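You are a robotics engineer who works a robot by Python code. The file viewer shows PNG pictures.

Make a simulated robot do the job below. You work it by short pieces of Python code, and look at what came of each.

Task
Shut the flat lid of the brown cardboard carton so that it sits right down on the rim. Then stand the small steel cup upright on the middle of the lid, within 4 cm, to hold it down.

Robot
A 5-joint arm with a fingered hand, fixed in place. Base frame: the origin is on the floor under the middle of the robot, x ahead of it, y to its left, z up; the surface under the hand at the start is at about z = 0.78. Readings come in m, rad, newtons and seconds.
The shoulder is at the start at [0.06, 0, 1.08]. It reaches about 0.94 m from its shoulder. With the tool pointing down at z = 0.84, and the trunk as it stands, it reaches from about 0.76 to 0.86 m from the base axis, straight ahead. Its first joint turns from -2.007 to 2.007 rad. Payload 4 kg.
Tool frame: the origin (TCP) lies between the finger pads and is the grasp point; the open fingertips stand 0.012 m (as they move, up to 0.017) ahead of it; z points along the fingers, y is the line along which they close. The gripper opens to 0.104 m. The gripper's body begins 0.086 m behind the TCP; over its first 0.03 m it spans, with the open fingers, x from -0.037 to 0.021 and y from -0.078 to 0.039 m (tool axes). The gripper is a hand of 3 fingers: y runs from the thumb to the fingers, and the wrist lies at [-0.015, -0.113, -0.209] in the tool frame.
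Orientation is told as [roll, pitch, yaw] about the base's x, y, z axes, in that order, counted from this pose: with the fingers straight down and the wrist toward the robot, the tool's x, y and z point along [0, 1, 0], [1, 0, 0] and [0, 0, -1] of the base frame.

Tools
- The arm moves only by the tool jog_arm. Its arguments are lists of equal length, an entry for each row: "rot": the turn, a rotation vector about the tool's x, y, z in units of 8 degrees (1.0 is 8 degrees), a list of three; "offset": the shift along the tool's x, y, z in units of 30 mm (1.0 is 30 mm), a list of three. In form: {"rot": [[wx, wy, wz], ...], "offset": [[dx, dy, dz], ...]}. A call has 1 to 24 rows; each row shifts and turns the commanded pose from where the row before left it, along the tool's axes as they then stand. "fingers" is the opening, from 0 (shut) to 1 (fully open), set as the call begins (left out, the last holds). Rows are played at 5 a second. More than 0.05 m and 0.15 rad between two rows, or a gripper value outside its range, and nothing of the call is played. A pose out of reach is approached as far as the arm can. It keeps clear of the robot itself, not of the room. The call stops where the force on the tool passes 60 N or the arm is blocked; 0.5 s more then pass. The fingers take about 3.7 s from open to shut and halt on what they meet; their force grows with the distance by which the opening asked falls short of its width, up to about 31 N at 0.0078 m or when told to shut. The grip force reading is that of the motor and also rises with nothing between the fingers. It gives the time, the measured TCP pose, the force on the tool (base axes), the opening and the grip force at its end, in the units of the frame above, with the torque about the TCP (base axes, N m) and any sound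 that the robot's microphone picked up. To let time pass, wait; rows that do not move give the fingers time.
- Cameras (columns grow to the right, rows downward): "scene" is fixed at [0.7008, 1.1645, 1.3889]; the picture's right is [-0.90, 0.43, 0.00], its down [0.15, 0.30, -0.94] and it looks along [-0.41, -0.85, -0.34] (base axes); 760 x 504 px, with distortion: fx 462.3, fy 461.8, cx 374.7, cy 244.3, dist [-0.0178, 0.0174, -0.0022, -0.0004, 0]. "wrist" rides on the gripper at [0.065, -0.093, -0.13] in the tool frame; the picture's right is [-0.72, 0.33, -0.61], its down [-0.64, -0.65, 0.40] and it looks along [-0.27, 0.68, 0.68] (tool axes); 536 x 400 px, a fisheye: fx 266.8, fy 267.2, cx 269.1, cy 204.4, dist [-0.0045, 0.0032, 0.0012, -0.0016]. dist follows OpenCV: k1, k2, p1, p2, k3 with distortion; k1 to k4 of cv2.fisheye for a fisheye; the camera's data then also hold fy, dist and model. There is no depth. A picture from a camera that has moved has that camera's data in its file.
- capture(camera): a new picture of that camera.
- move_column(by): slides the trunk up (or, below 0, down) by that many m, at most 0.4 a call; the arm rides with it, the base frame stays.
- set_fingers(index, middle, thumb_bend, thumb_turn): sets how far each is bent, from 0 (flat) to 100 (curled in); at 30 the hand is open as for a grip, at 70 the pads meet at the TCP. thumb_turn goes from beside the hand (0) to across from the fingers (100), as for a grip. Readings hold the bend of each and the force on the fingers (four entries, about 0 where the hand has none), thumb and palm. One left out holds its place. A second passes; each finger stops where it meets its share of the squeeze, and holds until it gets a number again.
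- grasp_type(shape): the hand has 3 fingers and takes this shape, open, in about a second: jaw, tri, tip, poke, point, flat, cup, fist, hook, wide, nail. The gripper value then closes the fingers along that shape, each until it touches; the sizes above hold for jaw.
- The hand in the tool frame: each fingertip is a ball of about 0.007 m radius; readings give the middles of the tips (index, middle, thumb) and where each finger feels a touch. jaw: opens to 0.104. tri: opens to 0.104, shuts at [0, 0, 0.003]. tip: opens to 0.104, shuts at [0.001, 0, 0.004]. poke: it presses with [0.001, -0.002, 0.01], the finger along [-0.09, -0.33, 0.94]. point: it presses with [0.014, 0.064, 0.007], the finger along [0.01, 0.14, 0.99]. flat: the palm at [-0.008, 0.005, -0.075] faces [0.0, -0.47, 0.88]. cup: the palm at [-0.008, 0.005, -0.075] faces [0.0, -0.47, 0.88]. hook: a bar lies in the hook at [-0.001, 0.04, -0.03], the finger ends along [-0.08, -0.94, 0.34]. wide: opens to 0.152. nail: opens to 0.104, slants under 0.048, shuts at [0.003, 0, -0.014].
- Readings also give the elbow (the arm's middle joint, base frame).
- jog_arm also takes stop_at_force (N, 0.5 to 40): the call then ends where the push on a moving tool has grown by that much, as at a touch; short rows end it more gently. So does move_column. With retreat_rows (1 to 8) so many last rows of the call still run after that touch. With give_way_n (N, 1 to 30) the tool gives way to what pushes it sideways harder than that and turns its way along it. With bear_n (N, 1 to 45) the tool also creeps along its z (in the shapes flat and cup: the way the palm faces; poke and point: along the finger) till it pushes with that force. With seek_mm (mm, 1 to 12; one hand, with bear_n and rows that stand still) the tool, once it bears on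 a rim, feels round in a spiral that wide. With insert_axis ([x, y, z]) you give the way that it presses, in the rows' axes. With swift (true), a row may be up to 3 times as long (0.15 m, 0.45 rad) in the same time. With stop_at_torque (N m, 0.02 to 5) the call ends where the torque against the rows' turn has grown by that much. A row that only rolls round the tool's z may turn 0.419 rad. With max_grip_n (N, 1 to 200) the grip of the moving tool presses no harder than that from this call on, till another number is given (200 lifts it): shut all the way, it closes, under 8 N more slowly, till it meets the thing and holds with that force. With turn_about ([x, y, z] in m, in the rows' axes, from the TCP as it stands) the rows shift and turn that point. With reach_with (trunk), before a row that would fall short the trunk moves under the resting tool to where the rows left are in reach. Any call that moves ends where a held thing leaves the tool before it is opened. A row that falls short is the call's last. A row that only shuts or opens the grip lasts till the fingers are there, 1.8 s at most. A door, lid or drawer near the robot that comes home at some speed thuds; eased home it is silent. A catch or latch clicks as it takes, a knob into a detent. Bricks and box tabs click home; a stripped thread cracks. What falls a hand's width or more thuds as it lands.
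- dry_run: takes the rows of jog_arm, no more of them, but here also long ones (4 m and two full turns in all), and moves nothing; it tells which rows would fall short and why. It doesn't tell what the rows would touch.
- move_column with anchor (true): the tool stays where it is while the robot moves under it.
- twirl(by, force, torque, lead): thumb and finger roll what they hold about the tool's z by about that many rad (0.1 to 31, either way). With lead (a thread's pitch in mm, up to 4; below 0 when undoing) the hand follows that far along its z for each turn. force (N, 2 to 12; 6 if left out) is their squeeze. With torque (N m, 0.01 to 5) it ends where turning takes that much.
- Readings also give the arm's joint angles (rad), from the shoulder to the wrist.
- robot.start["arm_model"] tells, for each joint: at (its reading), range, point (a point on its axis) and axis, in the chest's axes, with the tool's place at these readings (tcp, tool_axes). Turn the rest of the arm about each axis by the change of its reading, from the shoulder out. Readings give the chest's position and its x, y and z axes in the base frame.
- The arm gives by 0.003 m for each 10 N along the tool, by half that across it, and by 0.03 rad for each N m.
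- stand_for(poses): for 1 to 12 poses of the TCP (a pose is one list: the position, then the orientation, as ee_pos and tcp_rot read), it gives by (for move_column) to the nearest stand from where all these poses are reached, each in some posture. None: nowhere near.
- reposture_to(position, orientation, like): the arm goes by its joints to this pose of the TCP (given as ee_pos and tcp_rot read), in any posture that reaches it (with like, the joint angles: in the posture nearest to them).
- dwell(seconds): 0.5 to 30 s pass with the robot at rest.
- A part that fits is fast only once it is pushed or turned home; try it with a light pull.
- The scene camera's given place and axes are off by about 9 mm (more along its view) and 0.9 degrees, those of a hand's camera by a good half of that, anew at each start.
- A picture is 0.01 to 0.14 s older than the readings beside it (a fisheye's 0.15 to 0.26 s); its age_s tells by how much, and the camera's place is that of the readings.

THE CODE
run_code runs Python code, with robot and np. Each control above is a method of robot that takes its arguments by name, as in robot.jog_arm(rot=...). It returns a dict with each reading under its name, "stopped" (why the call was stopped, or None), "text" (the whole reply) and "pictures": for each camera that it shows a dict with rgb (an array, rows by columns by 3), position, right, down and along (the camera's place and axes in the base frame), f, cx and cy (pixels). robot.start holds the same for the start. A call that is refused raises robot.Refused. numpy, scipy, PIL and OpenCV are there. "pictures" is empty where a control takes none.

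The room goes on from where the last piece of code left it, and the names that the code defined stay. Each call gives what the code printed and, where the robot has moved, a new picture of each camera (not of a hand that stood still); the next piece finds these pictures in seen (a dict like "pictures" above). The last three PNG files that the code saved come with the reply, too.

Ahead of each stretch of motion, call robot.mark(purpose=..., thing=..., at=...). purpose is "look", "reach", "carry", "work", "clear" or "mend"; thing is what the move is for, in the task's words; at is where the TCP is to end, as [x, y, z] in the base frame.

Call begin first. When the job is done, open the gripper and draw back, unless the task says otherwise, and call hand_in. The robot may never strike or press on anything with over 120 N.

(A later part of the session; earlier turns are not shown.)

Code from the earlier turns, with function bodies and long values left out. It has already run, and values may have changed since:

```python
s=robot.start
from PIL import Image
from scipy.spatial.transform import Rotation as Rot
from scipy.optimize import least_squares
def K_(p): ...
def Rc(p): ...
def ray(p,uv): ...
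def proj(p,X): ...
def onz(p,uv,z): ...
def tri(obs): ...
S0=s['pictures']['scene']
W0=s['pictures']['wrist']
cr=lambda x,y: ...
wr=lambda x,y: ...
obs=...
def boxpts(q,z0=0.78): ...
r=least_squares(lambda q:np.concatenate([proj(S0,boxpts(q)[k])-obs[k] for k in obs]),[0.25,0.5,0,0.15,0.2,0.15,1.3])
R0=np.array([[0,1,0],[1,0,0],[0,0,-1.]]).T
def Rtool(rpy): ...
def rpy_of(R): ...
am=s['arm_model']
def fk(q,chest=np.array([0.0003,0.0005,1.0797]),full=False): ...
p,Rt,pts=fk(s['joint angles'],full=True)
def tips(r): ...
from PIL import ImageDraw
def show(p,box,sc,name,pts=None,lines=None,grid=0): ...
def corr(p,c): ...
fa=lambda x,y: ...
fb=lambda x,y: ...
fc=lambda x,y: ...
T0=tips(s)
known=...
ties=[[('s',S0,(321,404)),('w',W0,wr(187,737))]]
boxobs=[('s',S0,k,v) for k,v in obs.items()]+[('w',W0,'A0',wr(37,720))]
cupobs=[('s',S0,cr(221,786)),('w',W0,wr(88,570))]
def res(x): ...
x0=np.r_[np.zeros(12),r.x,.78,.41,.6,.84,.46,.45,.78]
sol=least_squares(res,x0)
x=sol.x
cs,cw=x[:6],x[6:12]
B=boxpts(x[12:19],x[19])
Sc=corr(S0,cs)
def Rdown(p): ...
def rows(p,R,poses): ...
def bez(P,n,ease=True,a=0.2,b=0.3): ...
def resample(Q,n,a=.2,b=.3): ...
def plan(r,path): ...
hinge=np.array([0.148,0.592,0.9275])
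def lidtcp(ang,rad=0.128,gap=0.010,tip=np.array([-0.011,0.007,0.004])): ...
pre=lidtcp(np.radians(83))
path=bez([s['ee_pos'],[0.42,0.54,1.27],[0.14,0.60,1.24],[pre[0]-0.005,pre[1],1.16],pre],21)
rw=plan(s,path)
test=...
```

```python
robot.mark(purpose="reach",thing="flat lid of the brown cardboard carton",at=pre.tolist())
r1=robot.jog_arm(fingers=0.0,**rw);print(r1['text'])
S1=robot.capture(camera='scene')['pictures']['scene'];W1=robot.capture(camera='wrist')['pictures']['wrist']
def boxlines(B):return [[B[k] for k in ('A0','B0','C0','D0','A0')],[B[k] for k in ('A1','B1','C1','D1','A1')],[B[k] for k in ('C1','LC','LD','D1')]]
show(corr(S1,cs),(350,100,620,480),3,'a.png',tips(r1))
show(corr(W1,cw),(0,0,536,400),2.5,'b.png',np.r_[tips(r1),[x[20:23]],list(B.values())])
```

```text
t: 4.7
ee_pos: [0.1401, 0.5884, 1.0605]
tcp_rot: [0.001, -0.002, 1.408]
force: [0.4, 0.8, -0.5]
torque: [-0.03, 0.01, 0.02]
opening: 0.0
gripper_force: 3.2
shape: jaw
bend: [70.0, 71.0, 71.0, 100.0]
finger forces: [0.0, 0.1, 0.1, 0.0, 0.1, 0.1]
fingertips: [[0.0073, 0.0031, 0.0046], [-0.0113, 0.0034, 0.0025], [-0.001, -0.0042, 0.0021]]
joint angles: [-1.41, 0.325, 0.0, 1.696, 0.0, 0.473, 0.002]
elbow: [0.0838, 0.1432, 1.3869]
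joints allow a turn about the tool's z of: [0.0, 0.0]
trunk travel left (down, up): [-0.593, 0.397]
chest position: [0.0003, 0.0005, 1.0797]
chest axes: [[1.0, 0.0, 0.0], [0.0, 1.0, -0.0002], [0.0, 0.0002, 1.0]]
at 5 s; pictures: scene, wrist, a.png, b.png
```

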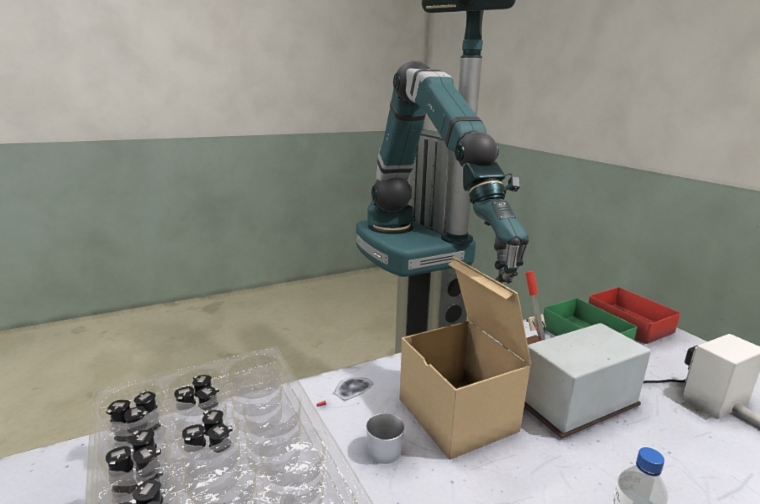

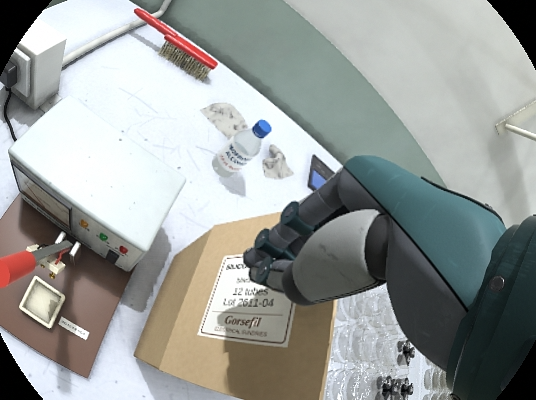

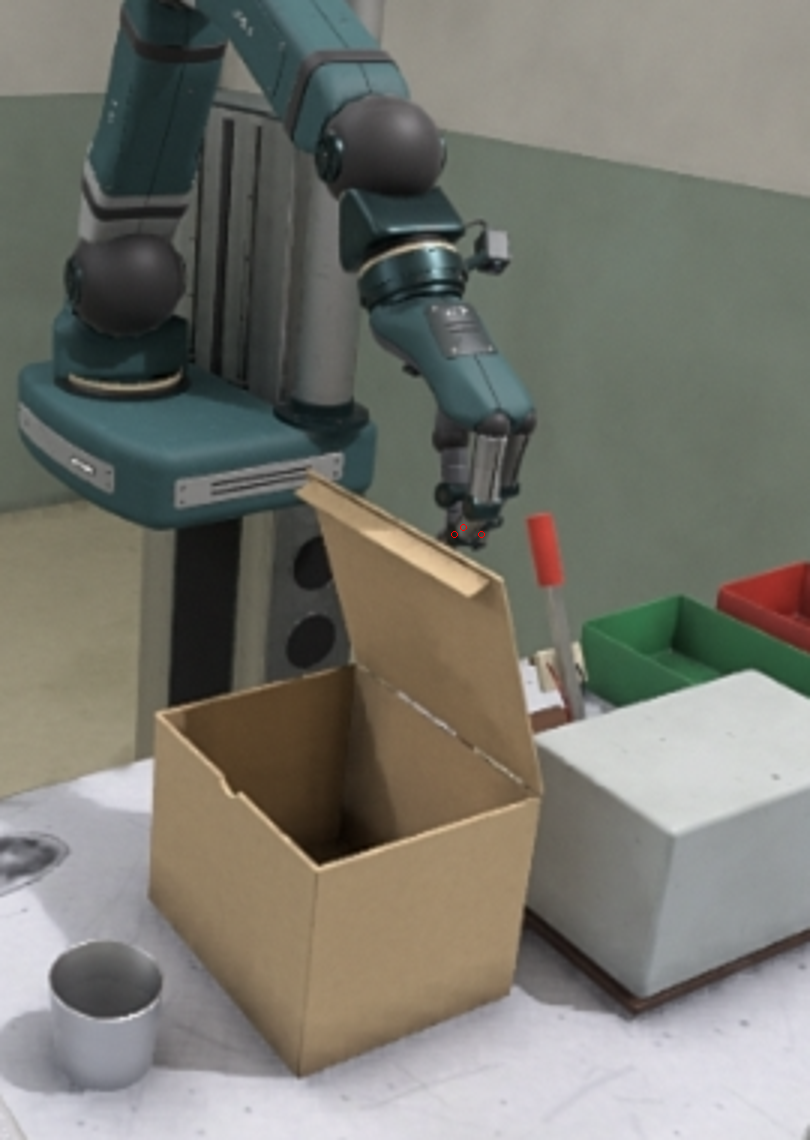

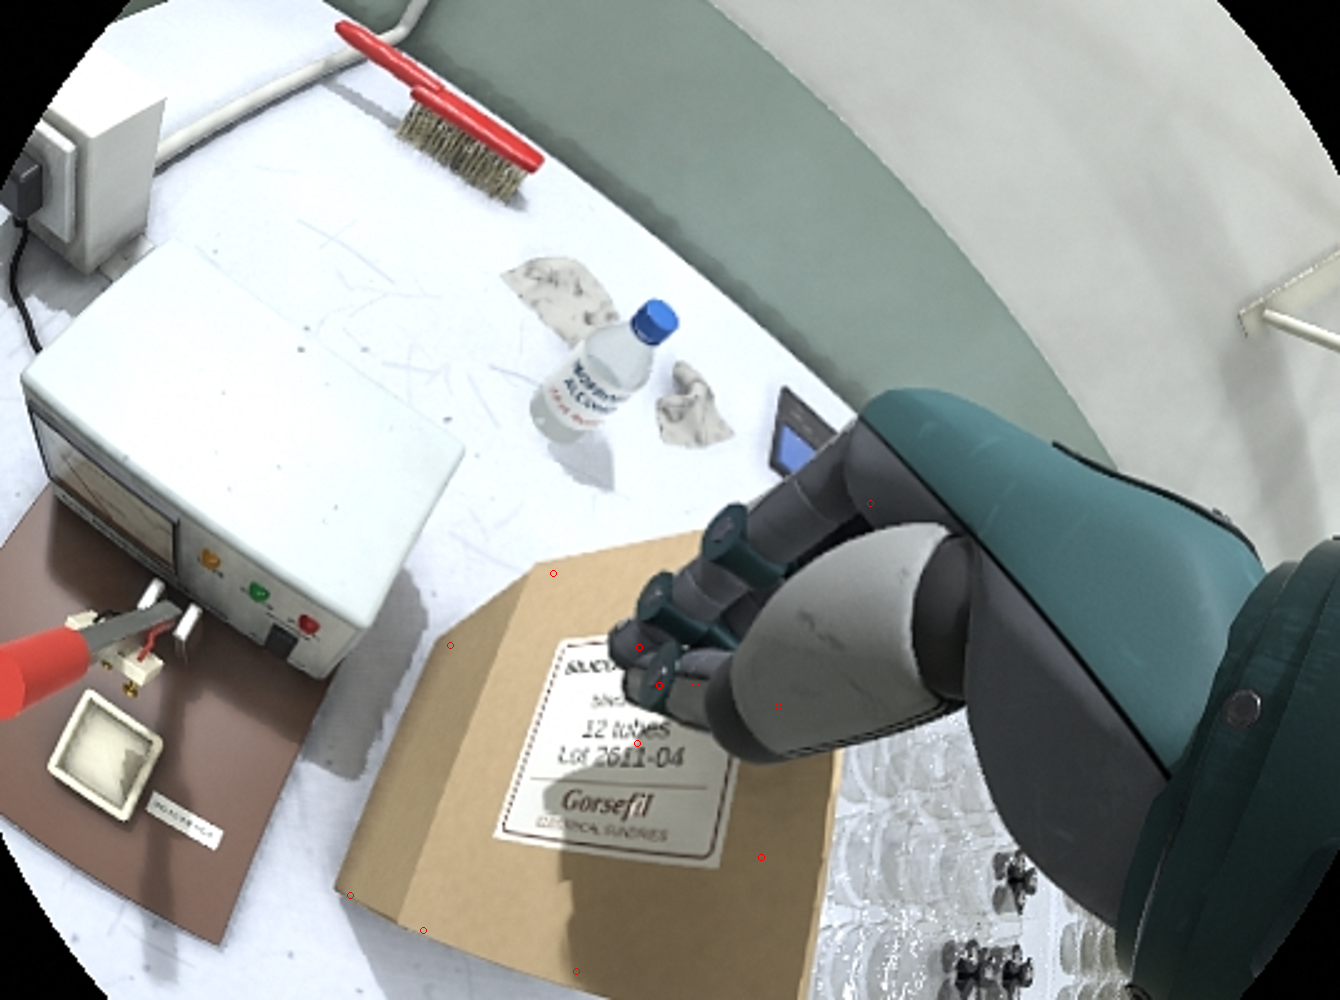

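```python
w25=lambda x,y:(x/2.5-.5,y/2.5-.5)
boxobs+=[('w',W1,'C0',w25(437,639)),('w',W1,'D0',w25(334,888)),('w',W1,'C1',w25(537,565)),('w',W1,'D1',w25(400,921))]
ties+=[[('s',S0,cr(977,592)),('w',W1,w25(464,449))],[('s',S0,cr(1282,482)),('w',W1,w25(176,238))],[('s',S0,cr(1083,373)),('w',W1,w25(22,377))],[('s',S0,cr(1283,903)),('w',W1,w25(660,316))]]
x0=np.r_[x,np.concatenate([tri([(corr(p,cs if c=='s' else cw),uv) for c,p,uv in t])[0] for t in ties[1:]])]
sol=least_squares(res,x0,loss='soft_l1');x=sol.x
print(x[:6],x[6:12],x[12:19],x[19],x[20:]);print(sol.fun.round(1))
cs,cw=x[:6],x[6:12];B=boxpts(x[12:19],x[19]);print(B)
show(corr(S1,cs),(470,230,550,310),12,'a.png',tips(r1))
show(corr(W1,cw),(0,0,536,400),2.5,'b.png',np.r_[tips(r1),[x[20:23]]],boxlines(B))
```

```text
[ 0.0091  0.0002 -0.0127  0.0026  0.0154 -0.0063] [ 0.0016 -0.0074 -0.0016  0.0003 -0.0015 -0.0117] [ 0.2197  0.5915 -0.0003  0.1604  0.1769  0.1445  1.2348] 0.7781992557379265 [ 0.3933  0.615   0.8326  0.4511  0.4515  0.7807  0.0814  0.7268  0.9074
 -0.1229  0.7292  0.9084 -0.124   0.614   0.9088  0.1481  0.9109  0.924 ]
[ 1.5  0.  -1.4  0.2  1.4 -0.6  0.4 -1.8 -0.4  0.  -0.2 -1.7 -0.5  0.2
  0.6  0.6 -0.7 -2.   0.2 -0.1 -1.1 -0.1 -0.3 -0.4 -0.9  0.2  0.4 -0.1
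 -0.9 -0.   0.2 -0.6  0.7  1.4 -0.3 -0.8  0.   0.2 -0.7  0.5 -0.3  0.7
 -0.3  0.5  0.3 -0.1  0.3 -0.4  0.4  0.8 -0.2  0.9 -0.4 -0.6  0.7  0.
  0.6 -0.2  0.  -0.2 -0.   0.1 -0.1  0.1 -0.1 -0.5  0.1 -0.1 -0.4  0.1
 -0.1  0.   0.1 -0.7  0.4 -0.1 -0.4  0.1 -0.   0.   0.1 -0.2]
{'A0': array([0.2999, 0.503 , 0.7782]), 'B0': array([0.2999, 0.68  , 0.7782]), 'C0': array([0.1396, 0.68  , 0.7782]), 'D0': array([0.1395, 0.5031, 0.7782]), 'A1': array([0.2999, 0.503 , 0.9227]), 'B1': array([0.2999, 0.68  , 0.9227]), 'C1': array([0.1396, 0.68  , 0.9227]), 'D1': array([0.1395, 0.5031, 0.9227]), 'LC': array([0.1924, 0.68  , 1.0741]), 'LD': array([0.1924, 0.5031, 1.0741])}
at 5 s; pictures: a.png, b.png
```

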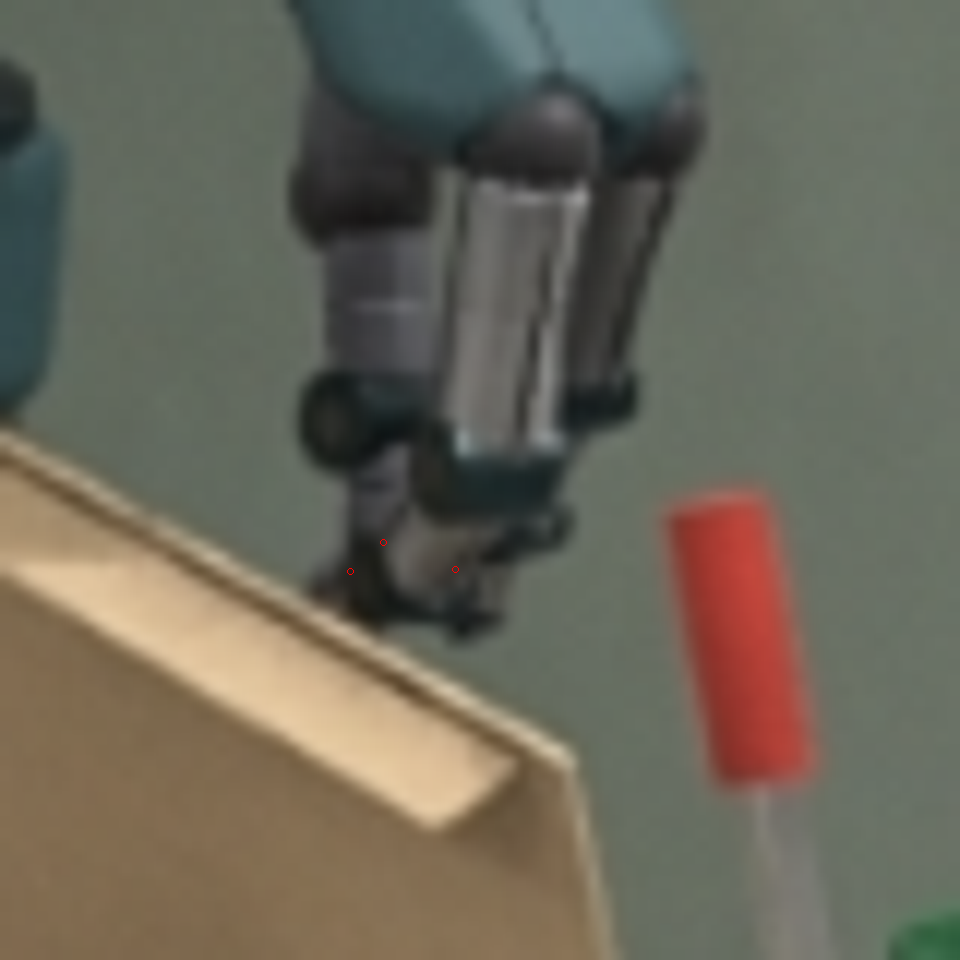

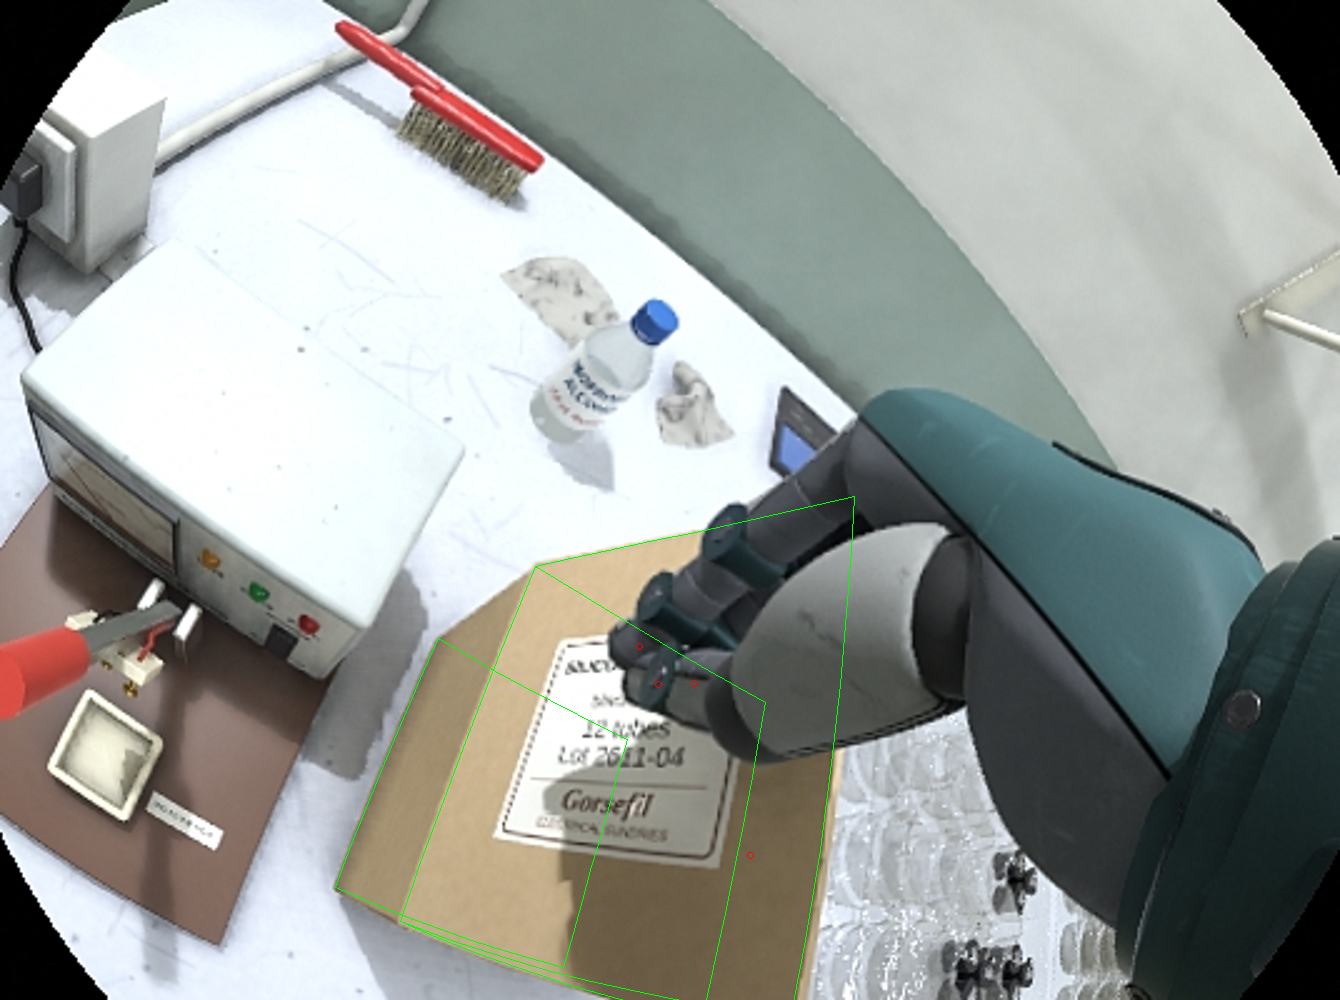

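```python
hinge=np.array([0.140,0.5915,0.923])
tip=np.array([-0.0113,0.0034,0.0025])
arc=np.array([lidtcp(a,rad=0.134,tip=tip) for a in np.radians(np.linspace(80,11,80))])
arc=arc+(np.array(r1['ee_pos'])-arc[0])*np.clip(1-np.linspace(0,5,80),0,1)[:,None]
path=resample(arc,16,.15,.25);print(path)
robot.mark(purpose="work",thing="flat lid of the brown cardboard carton",at=lidtcp(0,rad=0.134,tip=tip).tolist())
r2=robot.jog_arm(**plan(r1,path));print(r2['text'])
S2=robot.capture(camera='scene')['pictures']['scene'];W2=robot.capture(camera='wrist')['pictures']['wrist']
q=x[12:19].copy();q[6]=np.radians(11);B2=boxpts(q,x[19])
show(corr(S2,cs),(380,280,550,470),6,'a.png',np.r_[tips(r2),list(B2.values())])
show(corr(W2,cw),(0,0,536,400),2.5,'b.png',np.r_[tips(r2),[x[20:23]]],boxlines(B2))
```

```text
[[0.1438 0.5887 1.06  ]
 [0.1525 0.5893 1.0583]
 [0.1642 0.5901 1.0552]
 [0.1757 0.5908 1.0512]
 [0.1869 0.5911 1.0464]
 [0.1976 0.5913 1.0406]
 [0.2077 0.5914 1.0338]
 [0.2172 0.5916 1.0262]
 [0.226  0.5918 1.0177]
 [0.2339 0.5919 1.0085]
 [0.241  0.592  0.9985]
 [0.2471 0.5922 0.988 ]
 [0.2522 0.5922 0.9773]
 [0.2553 0.5923 0.969 ]
 [0.2571 0.5923 0.9635]
 [0.2579 0.5923 0.9609]]
t: 8.2
ee_pos: [0.2586, 0.5909, 0.9589]
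tcp_rot: [0.0, 0.006, 1.224]
force: [-0.1, -0.4, 0.5]
torque: [-0.02, 0.01, 0.01]
opening: 0.0
gripper_force: 3.0
shape: jaw
bend: [71.0, 71.0, 68.0, 100.0]
finger forces: [0.0, 0.1, 0.0, 0.0, 0.0, 0.1]
fingertips: [[0.0073, 0.0031, 0.0046], [-0.0109, 0.0022, 0.0027], [-0.0008, -0.0058, 0.0009]]
joint angles: [-1.222, 0.532, 0.0, 1.684, 0.0, 0.284, 0.0]
elbow: [0.1275, 0.1933, 1.3536]
joints allow a turn about the tool's z of: [0.0, 0.0]
trunk travel left (down, up): [-0.593, 0.397]
chest position: [0.0003, 0.0007, 1.0797]
chest axes: [[1.0, 0.0, 0.0], [0.0, 1.0, -0.0003], [0.0, 0.0003, 1.0]]
at 8 s; pictures: scene, wrist, a.png, b.png
```

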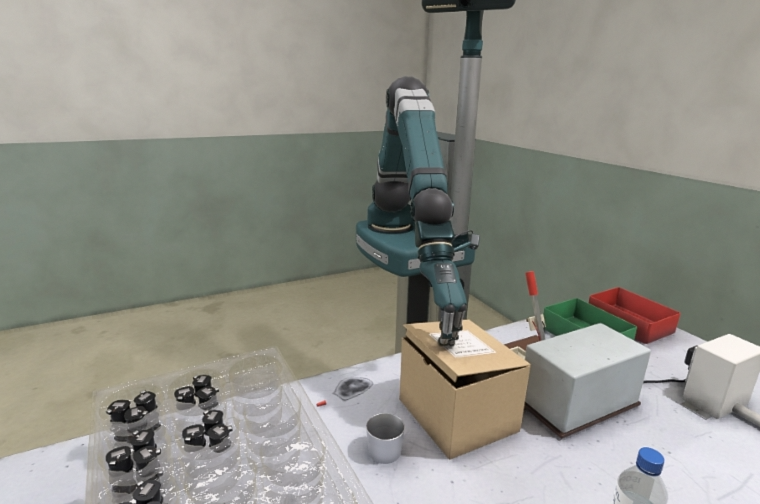

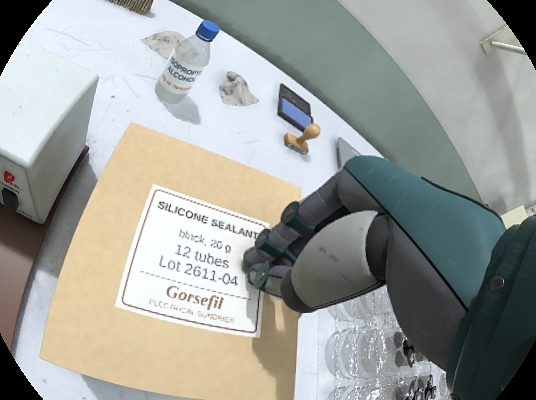

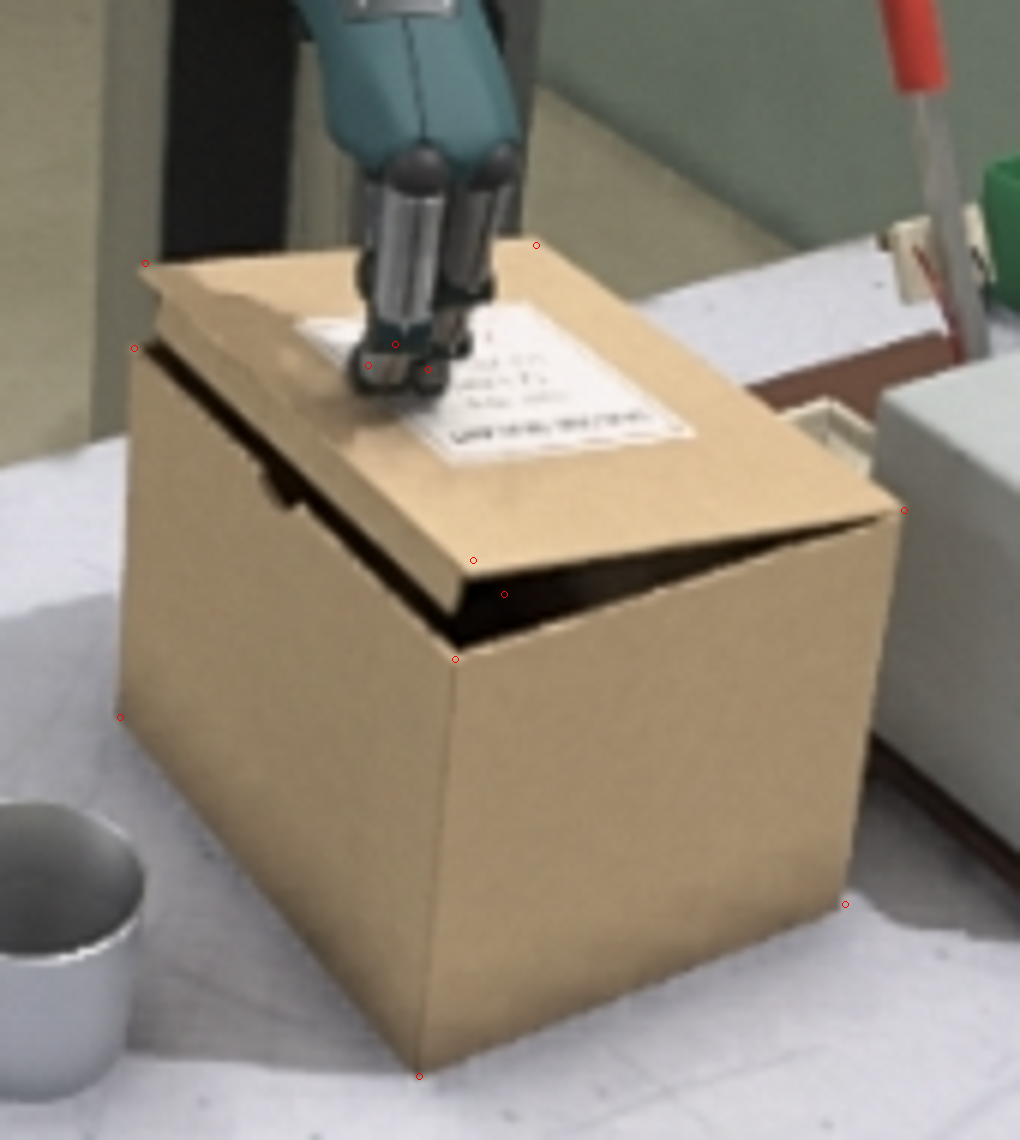

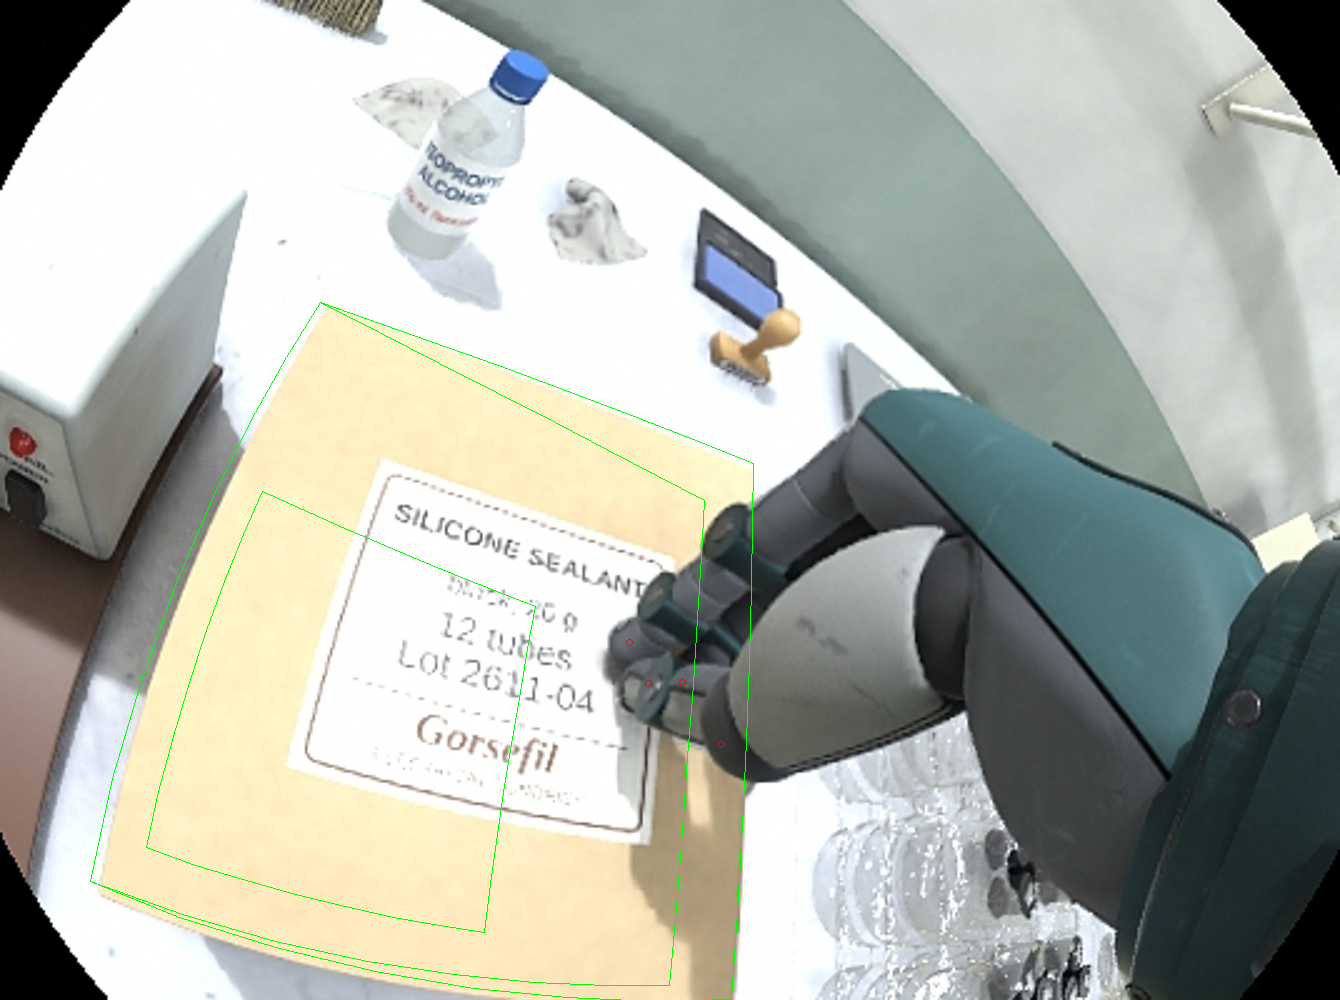

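```python
zs=np.r_[np.arange(0.954,0.9435,-0.005),np.arange(0.941,0.928,-0.002)]
path=np.array([[np.interp(z,[0.935,0.959],[0.263,0.2586]),0.5912,z] for z in zs])
r3=robot.jog_arm(stop_at_force=8,**plan(r2,path));print(r3['text'])
S3=robot.capture(camera='scene')['pictures']['scene'];W3=robot.capture(camera='wrist')['pictures']['wrist']
q=x[12:19].copy();q[6]=0;B2=boxpts(q,x[19])
show(corr(S3,cs),(380,280,550,470),6,'a.png',np.r_[tips(r3),list(B2.values())])
show(corr(W3,cw),(0,0,536,400),2.5,'b.png',np.r_[tips(r3),[x[20:23]]],boxlines(B2))
```

```text
t: 10.8
ee_pos: [0.263, 0.5909, 0.9393]
tcp_rot: [-0.002, -0.011, 1.22]
force: [0.2, 0.1, 2.6]
torque: [-0.02, 0.02, 0.01]
opening: 0.0
gripper_force: 31.5
shape: jaw
bend: [72.0, 71.0, 72.0, 100.0]
finger forces: [0.0, 0.1, 0.1, 0.1, 0.0, 0.0]
fingertips: [[0.0067, -0.001, 0.0015], [-0.0109, 0.0022, 0.0027], [-0.0034, -0.0006, -0.0002]]
joint angles: [-1.218, 0.564, 0.0, 1.705, 0.0, 0.215, -0.003]
elbow: [0.1317, 0.2, 1.346]
joints allow a turn about the tool's z of: [0.0, 0.0]
trunk travel left (down, up): [-0.593, 0.397]
chest position: [0.0003, 0.0005, 1.0796]
chest axes: [[1.0, 0.0, 0.0], [0.0, 1.0, -0.0001], [0.0, 0.0001, 1.0]]
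stopped in row 10: the force on the tool changed by as much as was asked; the commanded pose now lies on the row's line, as far along as the tool got
at 11 s; pictures: scene, wrist, a.png, b.png
```

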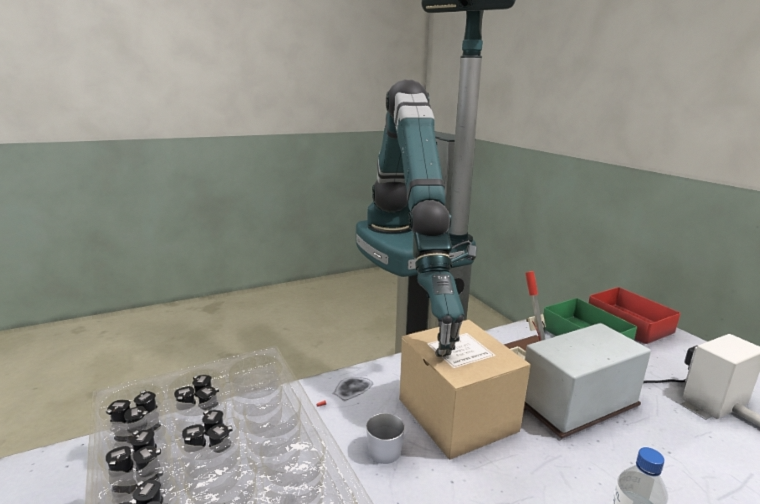

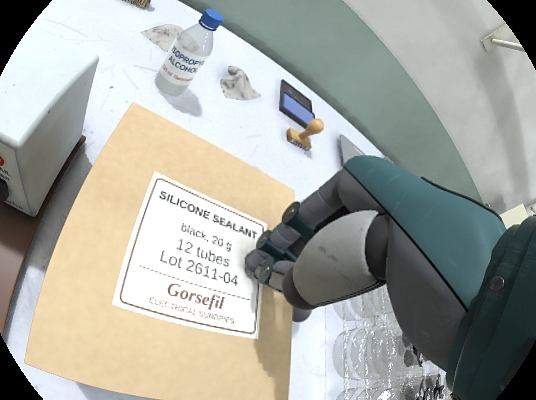

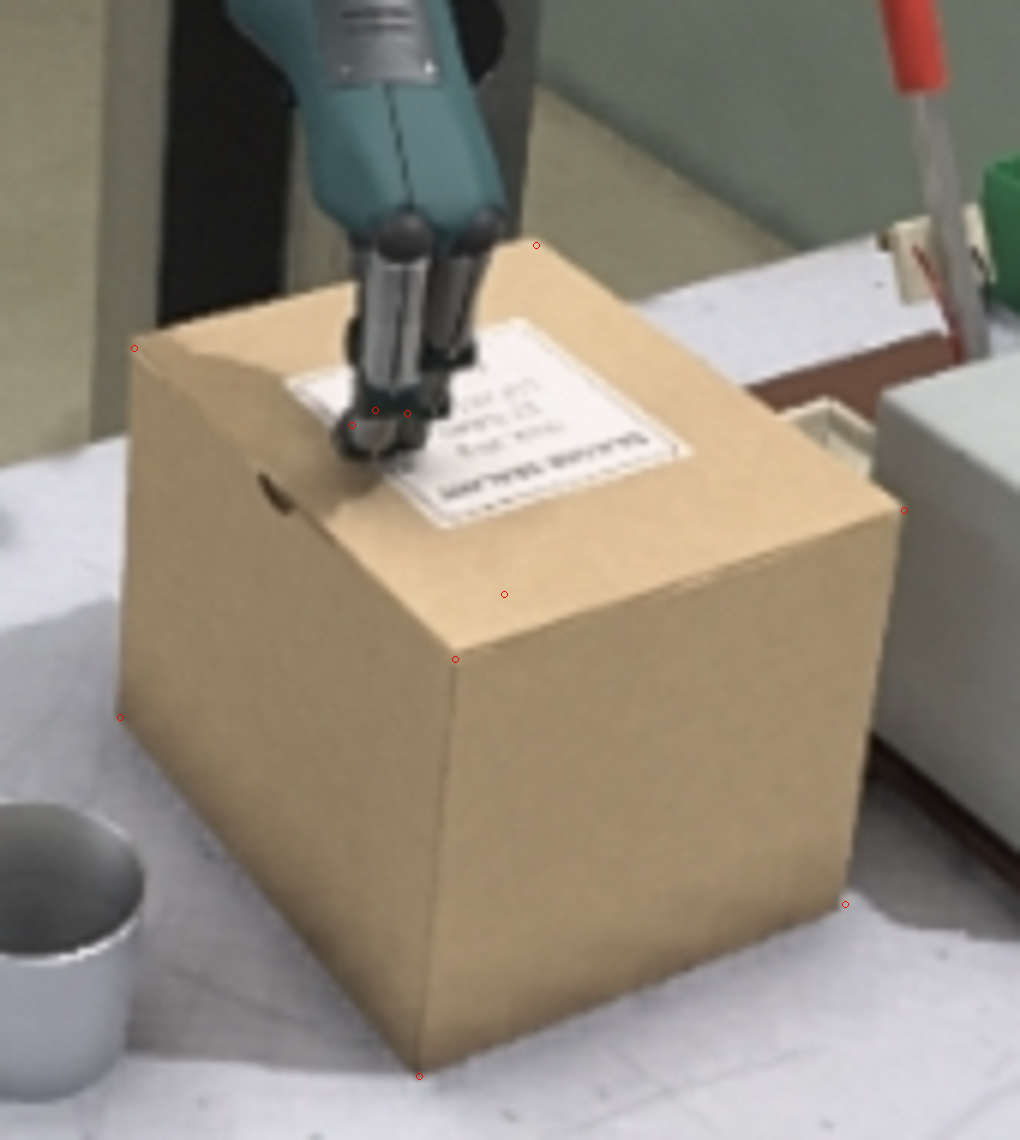

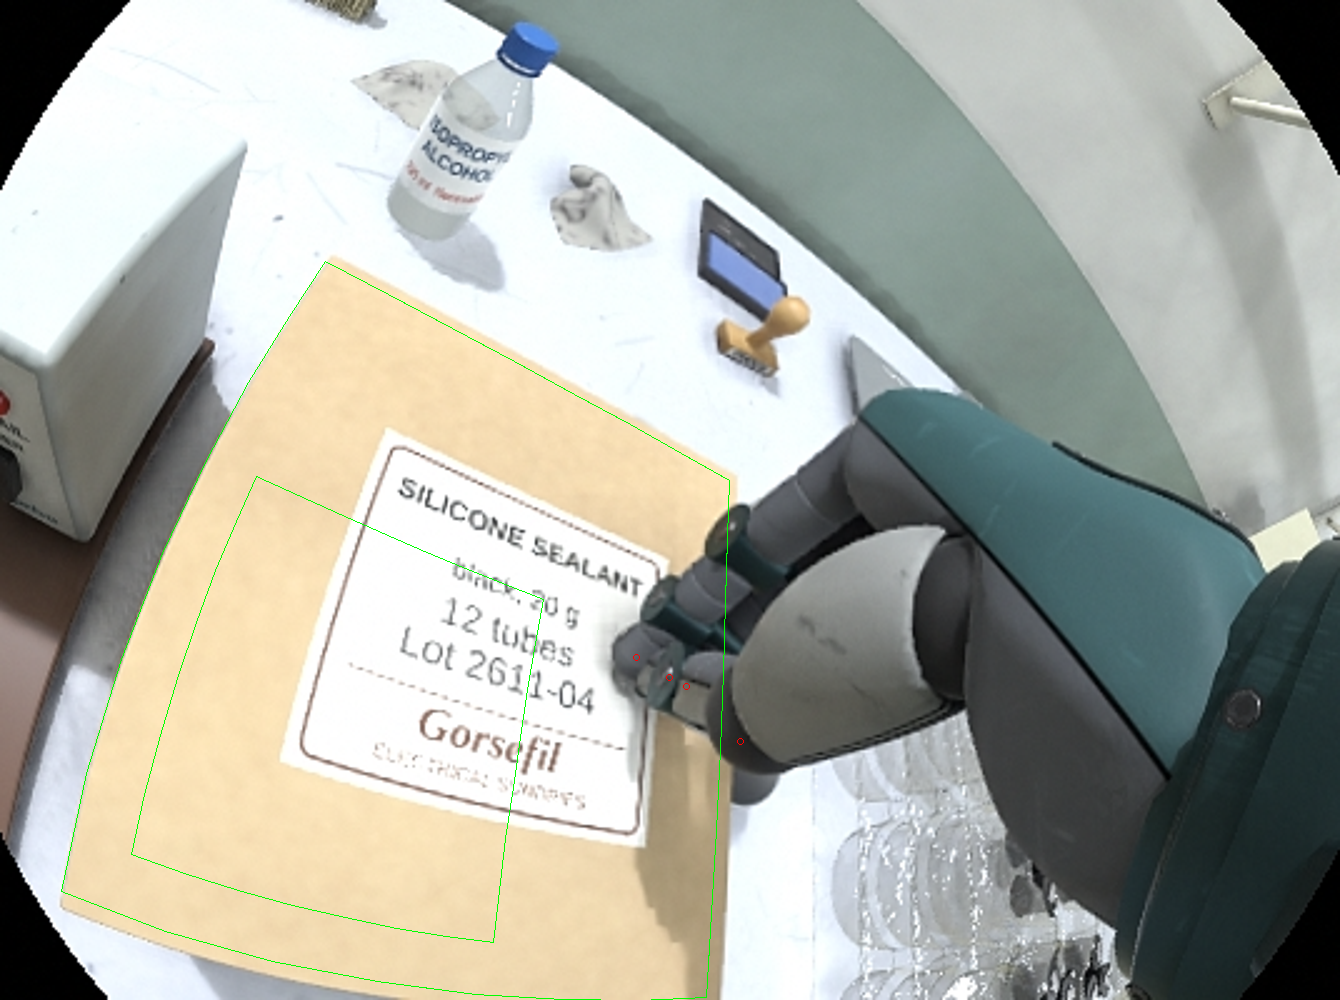

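```python
def t2b(r,P):return np.array(r['ee_pos'])+np.atleast_2d(P)@Rtool(r['tcp_rot']).T
camt=np.array([0.065,-0.093,-0.13])
ims=[];FF=[]
for r_,S_ in ((s,S0),(r1,S1),(r3,S3)):
    c=proj(corr(S_,cs),t2b(r_,camt));box=(int(c[0])-45,int(c[1])-40,int(c[0])+25,int(c[1])+30)
    FF.append(show(corr(S_,cs),box,8,'t.png',t2b(r_,camt)));ims.append(np.array(Image.open('t.png')))
Image.fromarray(np.concatenate(ims,1)).save('a.png')
def circ(c,rad,n=24):
    a=np.linspace(0,2*np.pi,n);return np.array(c)+rad*np.c_[np.cos(a),np.sin(a),0*a]
show(corr(S3,cs),(355,400,415,470),14,'b.png',None,[circ(x[20:23],.0325),circ([x[20],x[21],x[19]],.031)])
import os;os.remove('t.png')
```

```text
at 11 s; pictures: a.png, b.png
```

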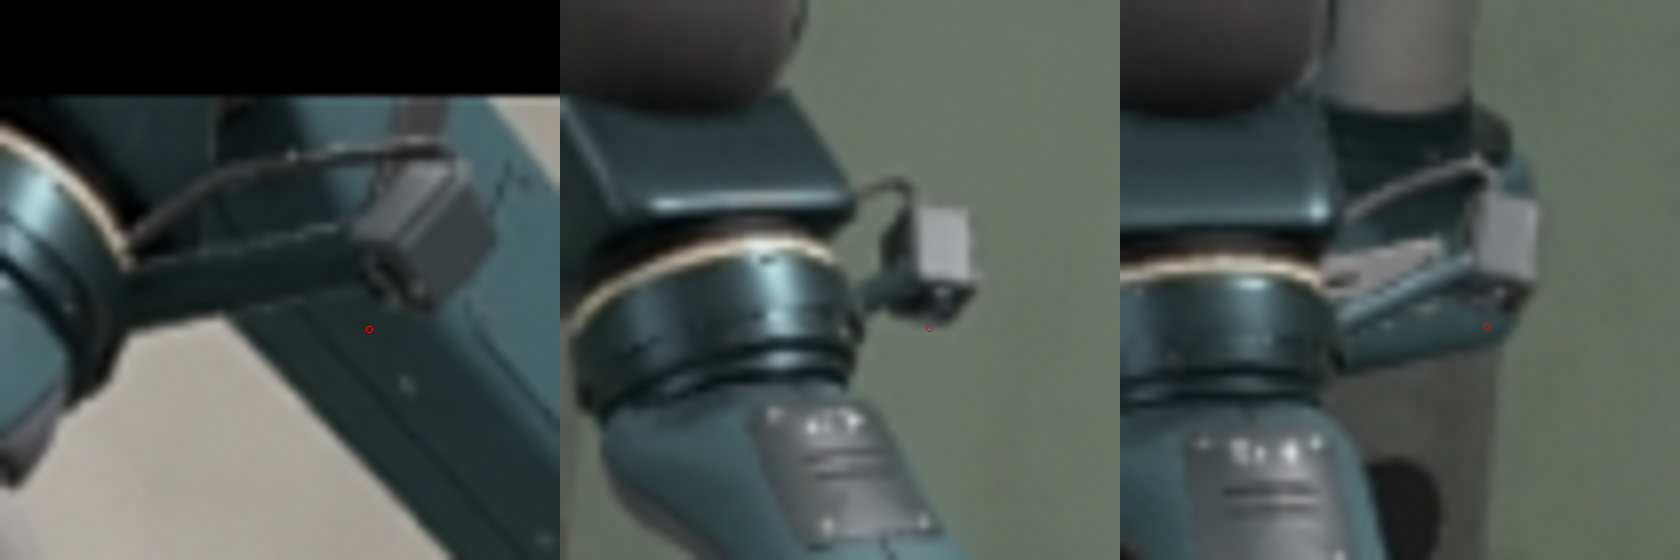

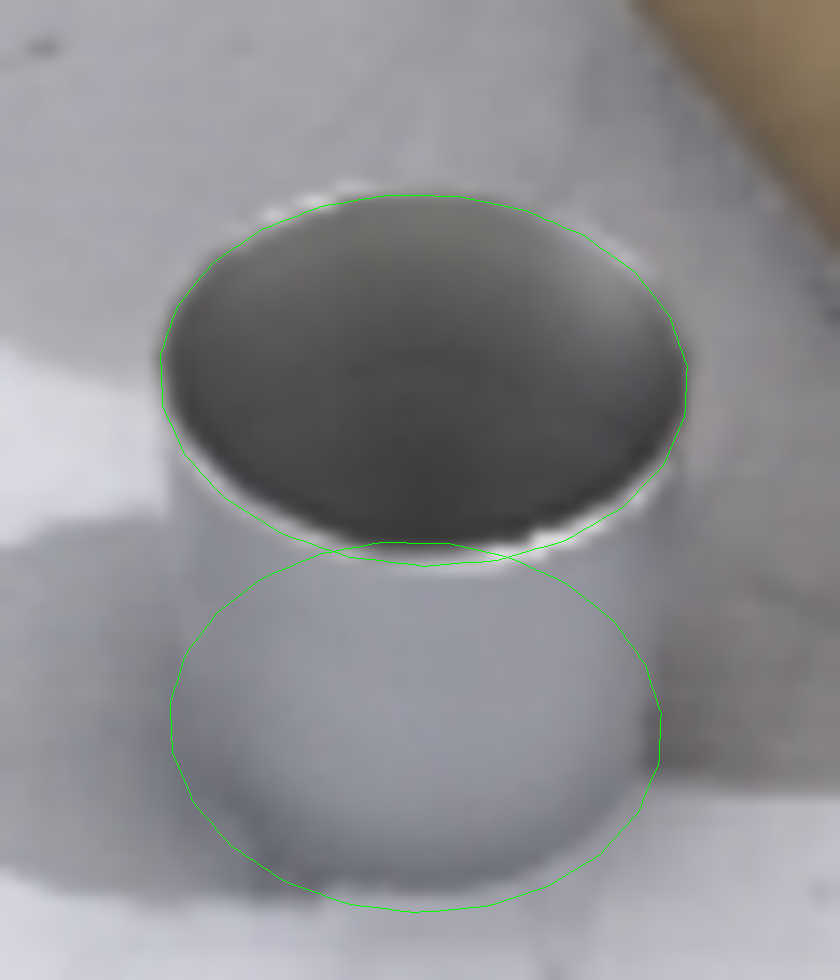

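```python
cup=x[20:23].copy()
p0=np.array(r3['ee_pos']);pg=np.array([cup[0],cup[1],0.872])
path=bez([p0,p0+[0,0,0.075],[cup[0]+.005,cup[1],1.04],[cup[0],cup[1],0.95],pg],16,.15,.3);print(path)
robot.mark(purpose="reach",thing="small steel cup",at=[float(cup[0]),float(cup[1]),0.815])
r4=robot.jog_arm(fingers=0.92,**plan(r3,path));print(r4['text'])
S4=robot.capture(camera='scene')['pictures']['scene'];c4=robot.capture(camera='wrist');W4=c4['pictures']['wrist']
show(corr(S4,cs),(330,260,550,480),5,'a.png',np.r_[tips(r4),list(B2.values()),t2b(r4,camt)])
show(corr(W4,cw),(0,0,536,400),2.5,'b.png',np.r_[tips(r4),[x[20:23]]],[circ(cup,.033)]+boxlines(B2)[:2])
```

```text
[[0.2632 0.5909 0.9437]
 [0.2646 0.5912 0.9525]
 [0.2694 0.592  0.965 ]
 [0.28   0.5939 0.9792]
 [0.2971 0.597  0.9919]
 [0.3172 0.6006 0.9989]
 [0.3383 0.6045 0.9994]
 [0.3582 0.6081 0.9922]
 [0.3739 0.6111 0.9778]
 [0.3841 0.613  0.9589]
 [0.3897 0.6142 0.9381]
 [0.3924 0.6147 0.9167]
 [0.3932 0.6149 0.8987]
 [0.3933 0.615  0.8853]
 [0.3933 0.615  0.8764]
 [0.3933 0.615  0.872 ]]
t: 14.4
ee_pos: [0.393, 0.614, 0.87]
tcp_rot: [-0.001, 0.006, 1.052]
force: [0.4, -0.7, 0.3]
torque: [-0.02, -0.01, 0.01]
opening: 0.0938
gripper_force: 0.1
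shape: jaw
bend: [34.0, 33.0, 35.0, 98.0]
finger forces: [0.1, 0.0, 0.1, 0.0, 0.0, 0.1]
fingertips: [[0.0056, 0.0549, 0.0044], [-0.0117, 0.0549, 0.004], [-0.0002, -0.0561, 0.0013]]
joint angles: [-1.052, 0.873, 0.0, 1.363, 0.0, 0.269, -0.002]
elbow: [0.2017, 0.2451, 1.2703]
joints allow a turn about the tool's z of: [0.0, 0.0]
trunk travel left (down, up): [-0.593, 0.397]
chest position: [0.0003, 0.0006, 1.0797]
chest axes: [[1.0, 0.0, 0.0], [0.0, 1.0, -0.0003], [0.0, 0.0003, 1.0]]
at 14 s; pictures: scene, wrist, a.png, b.png
```

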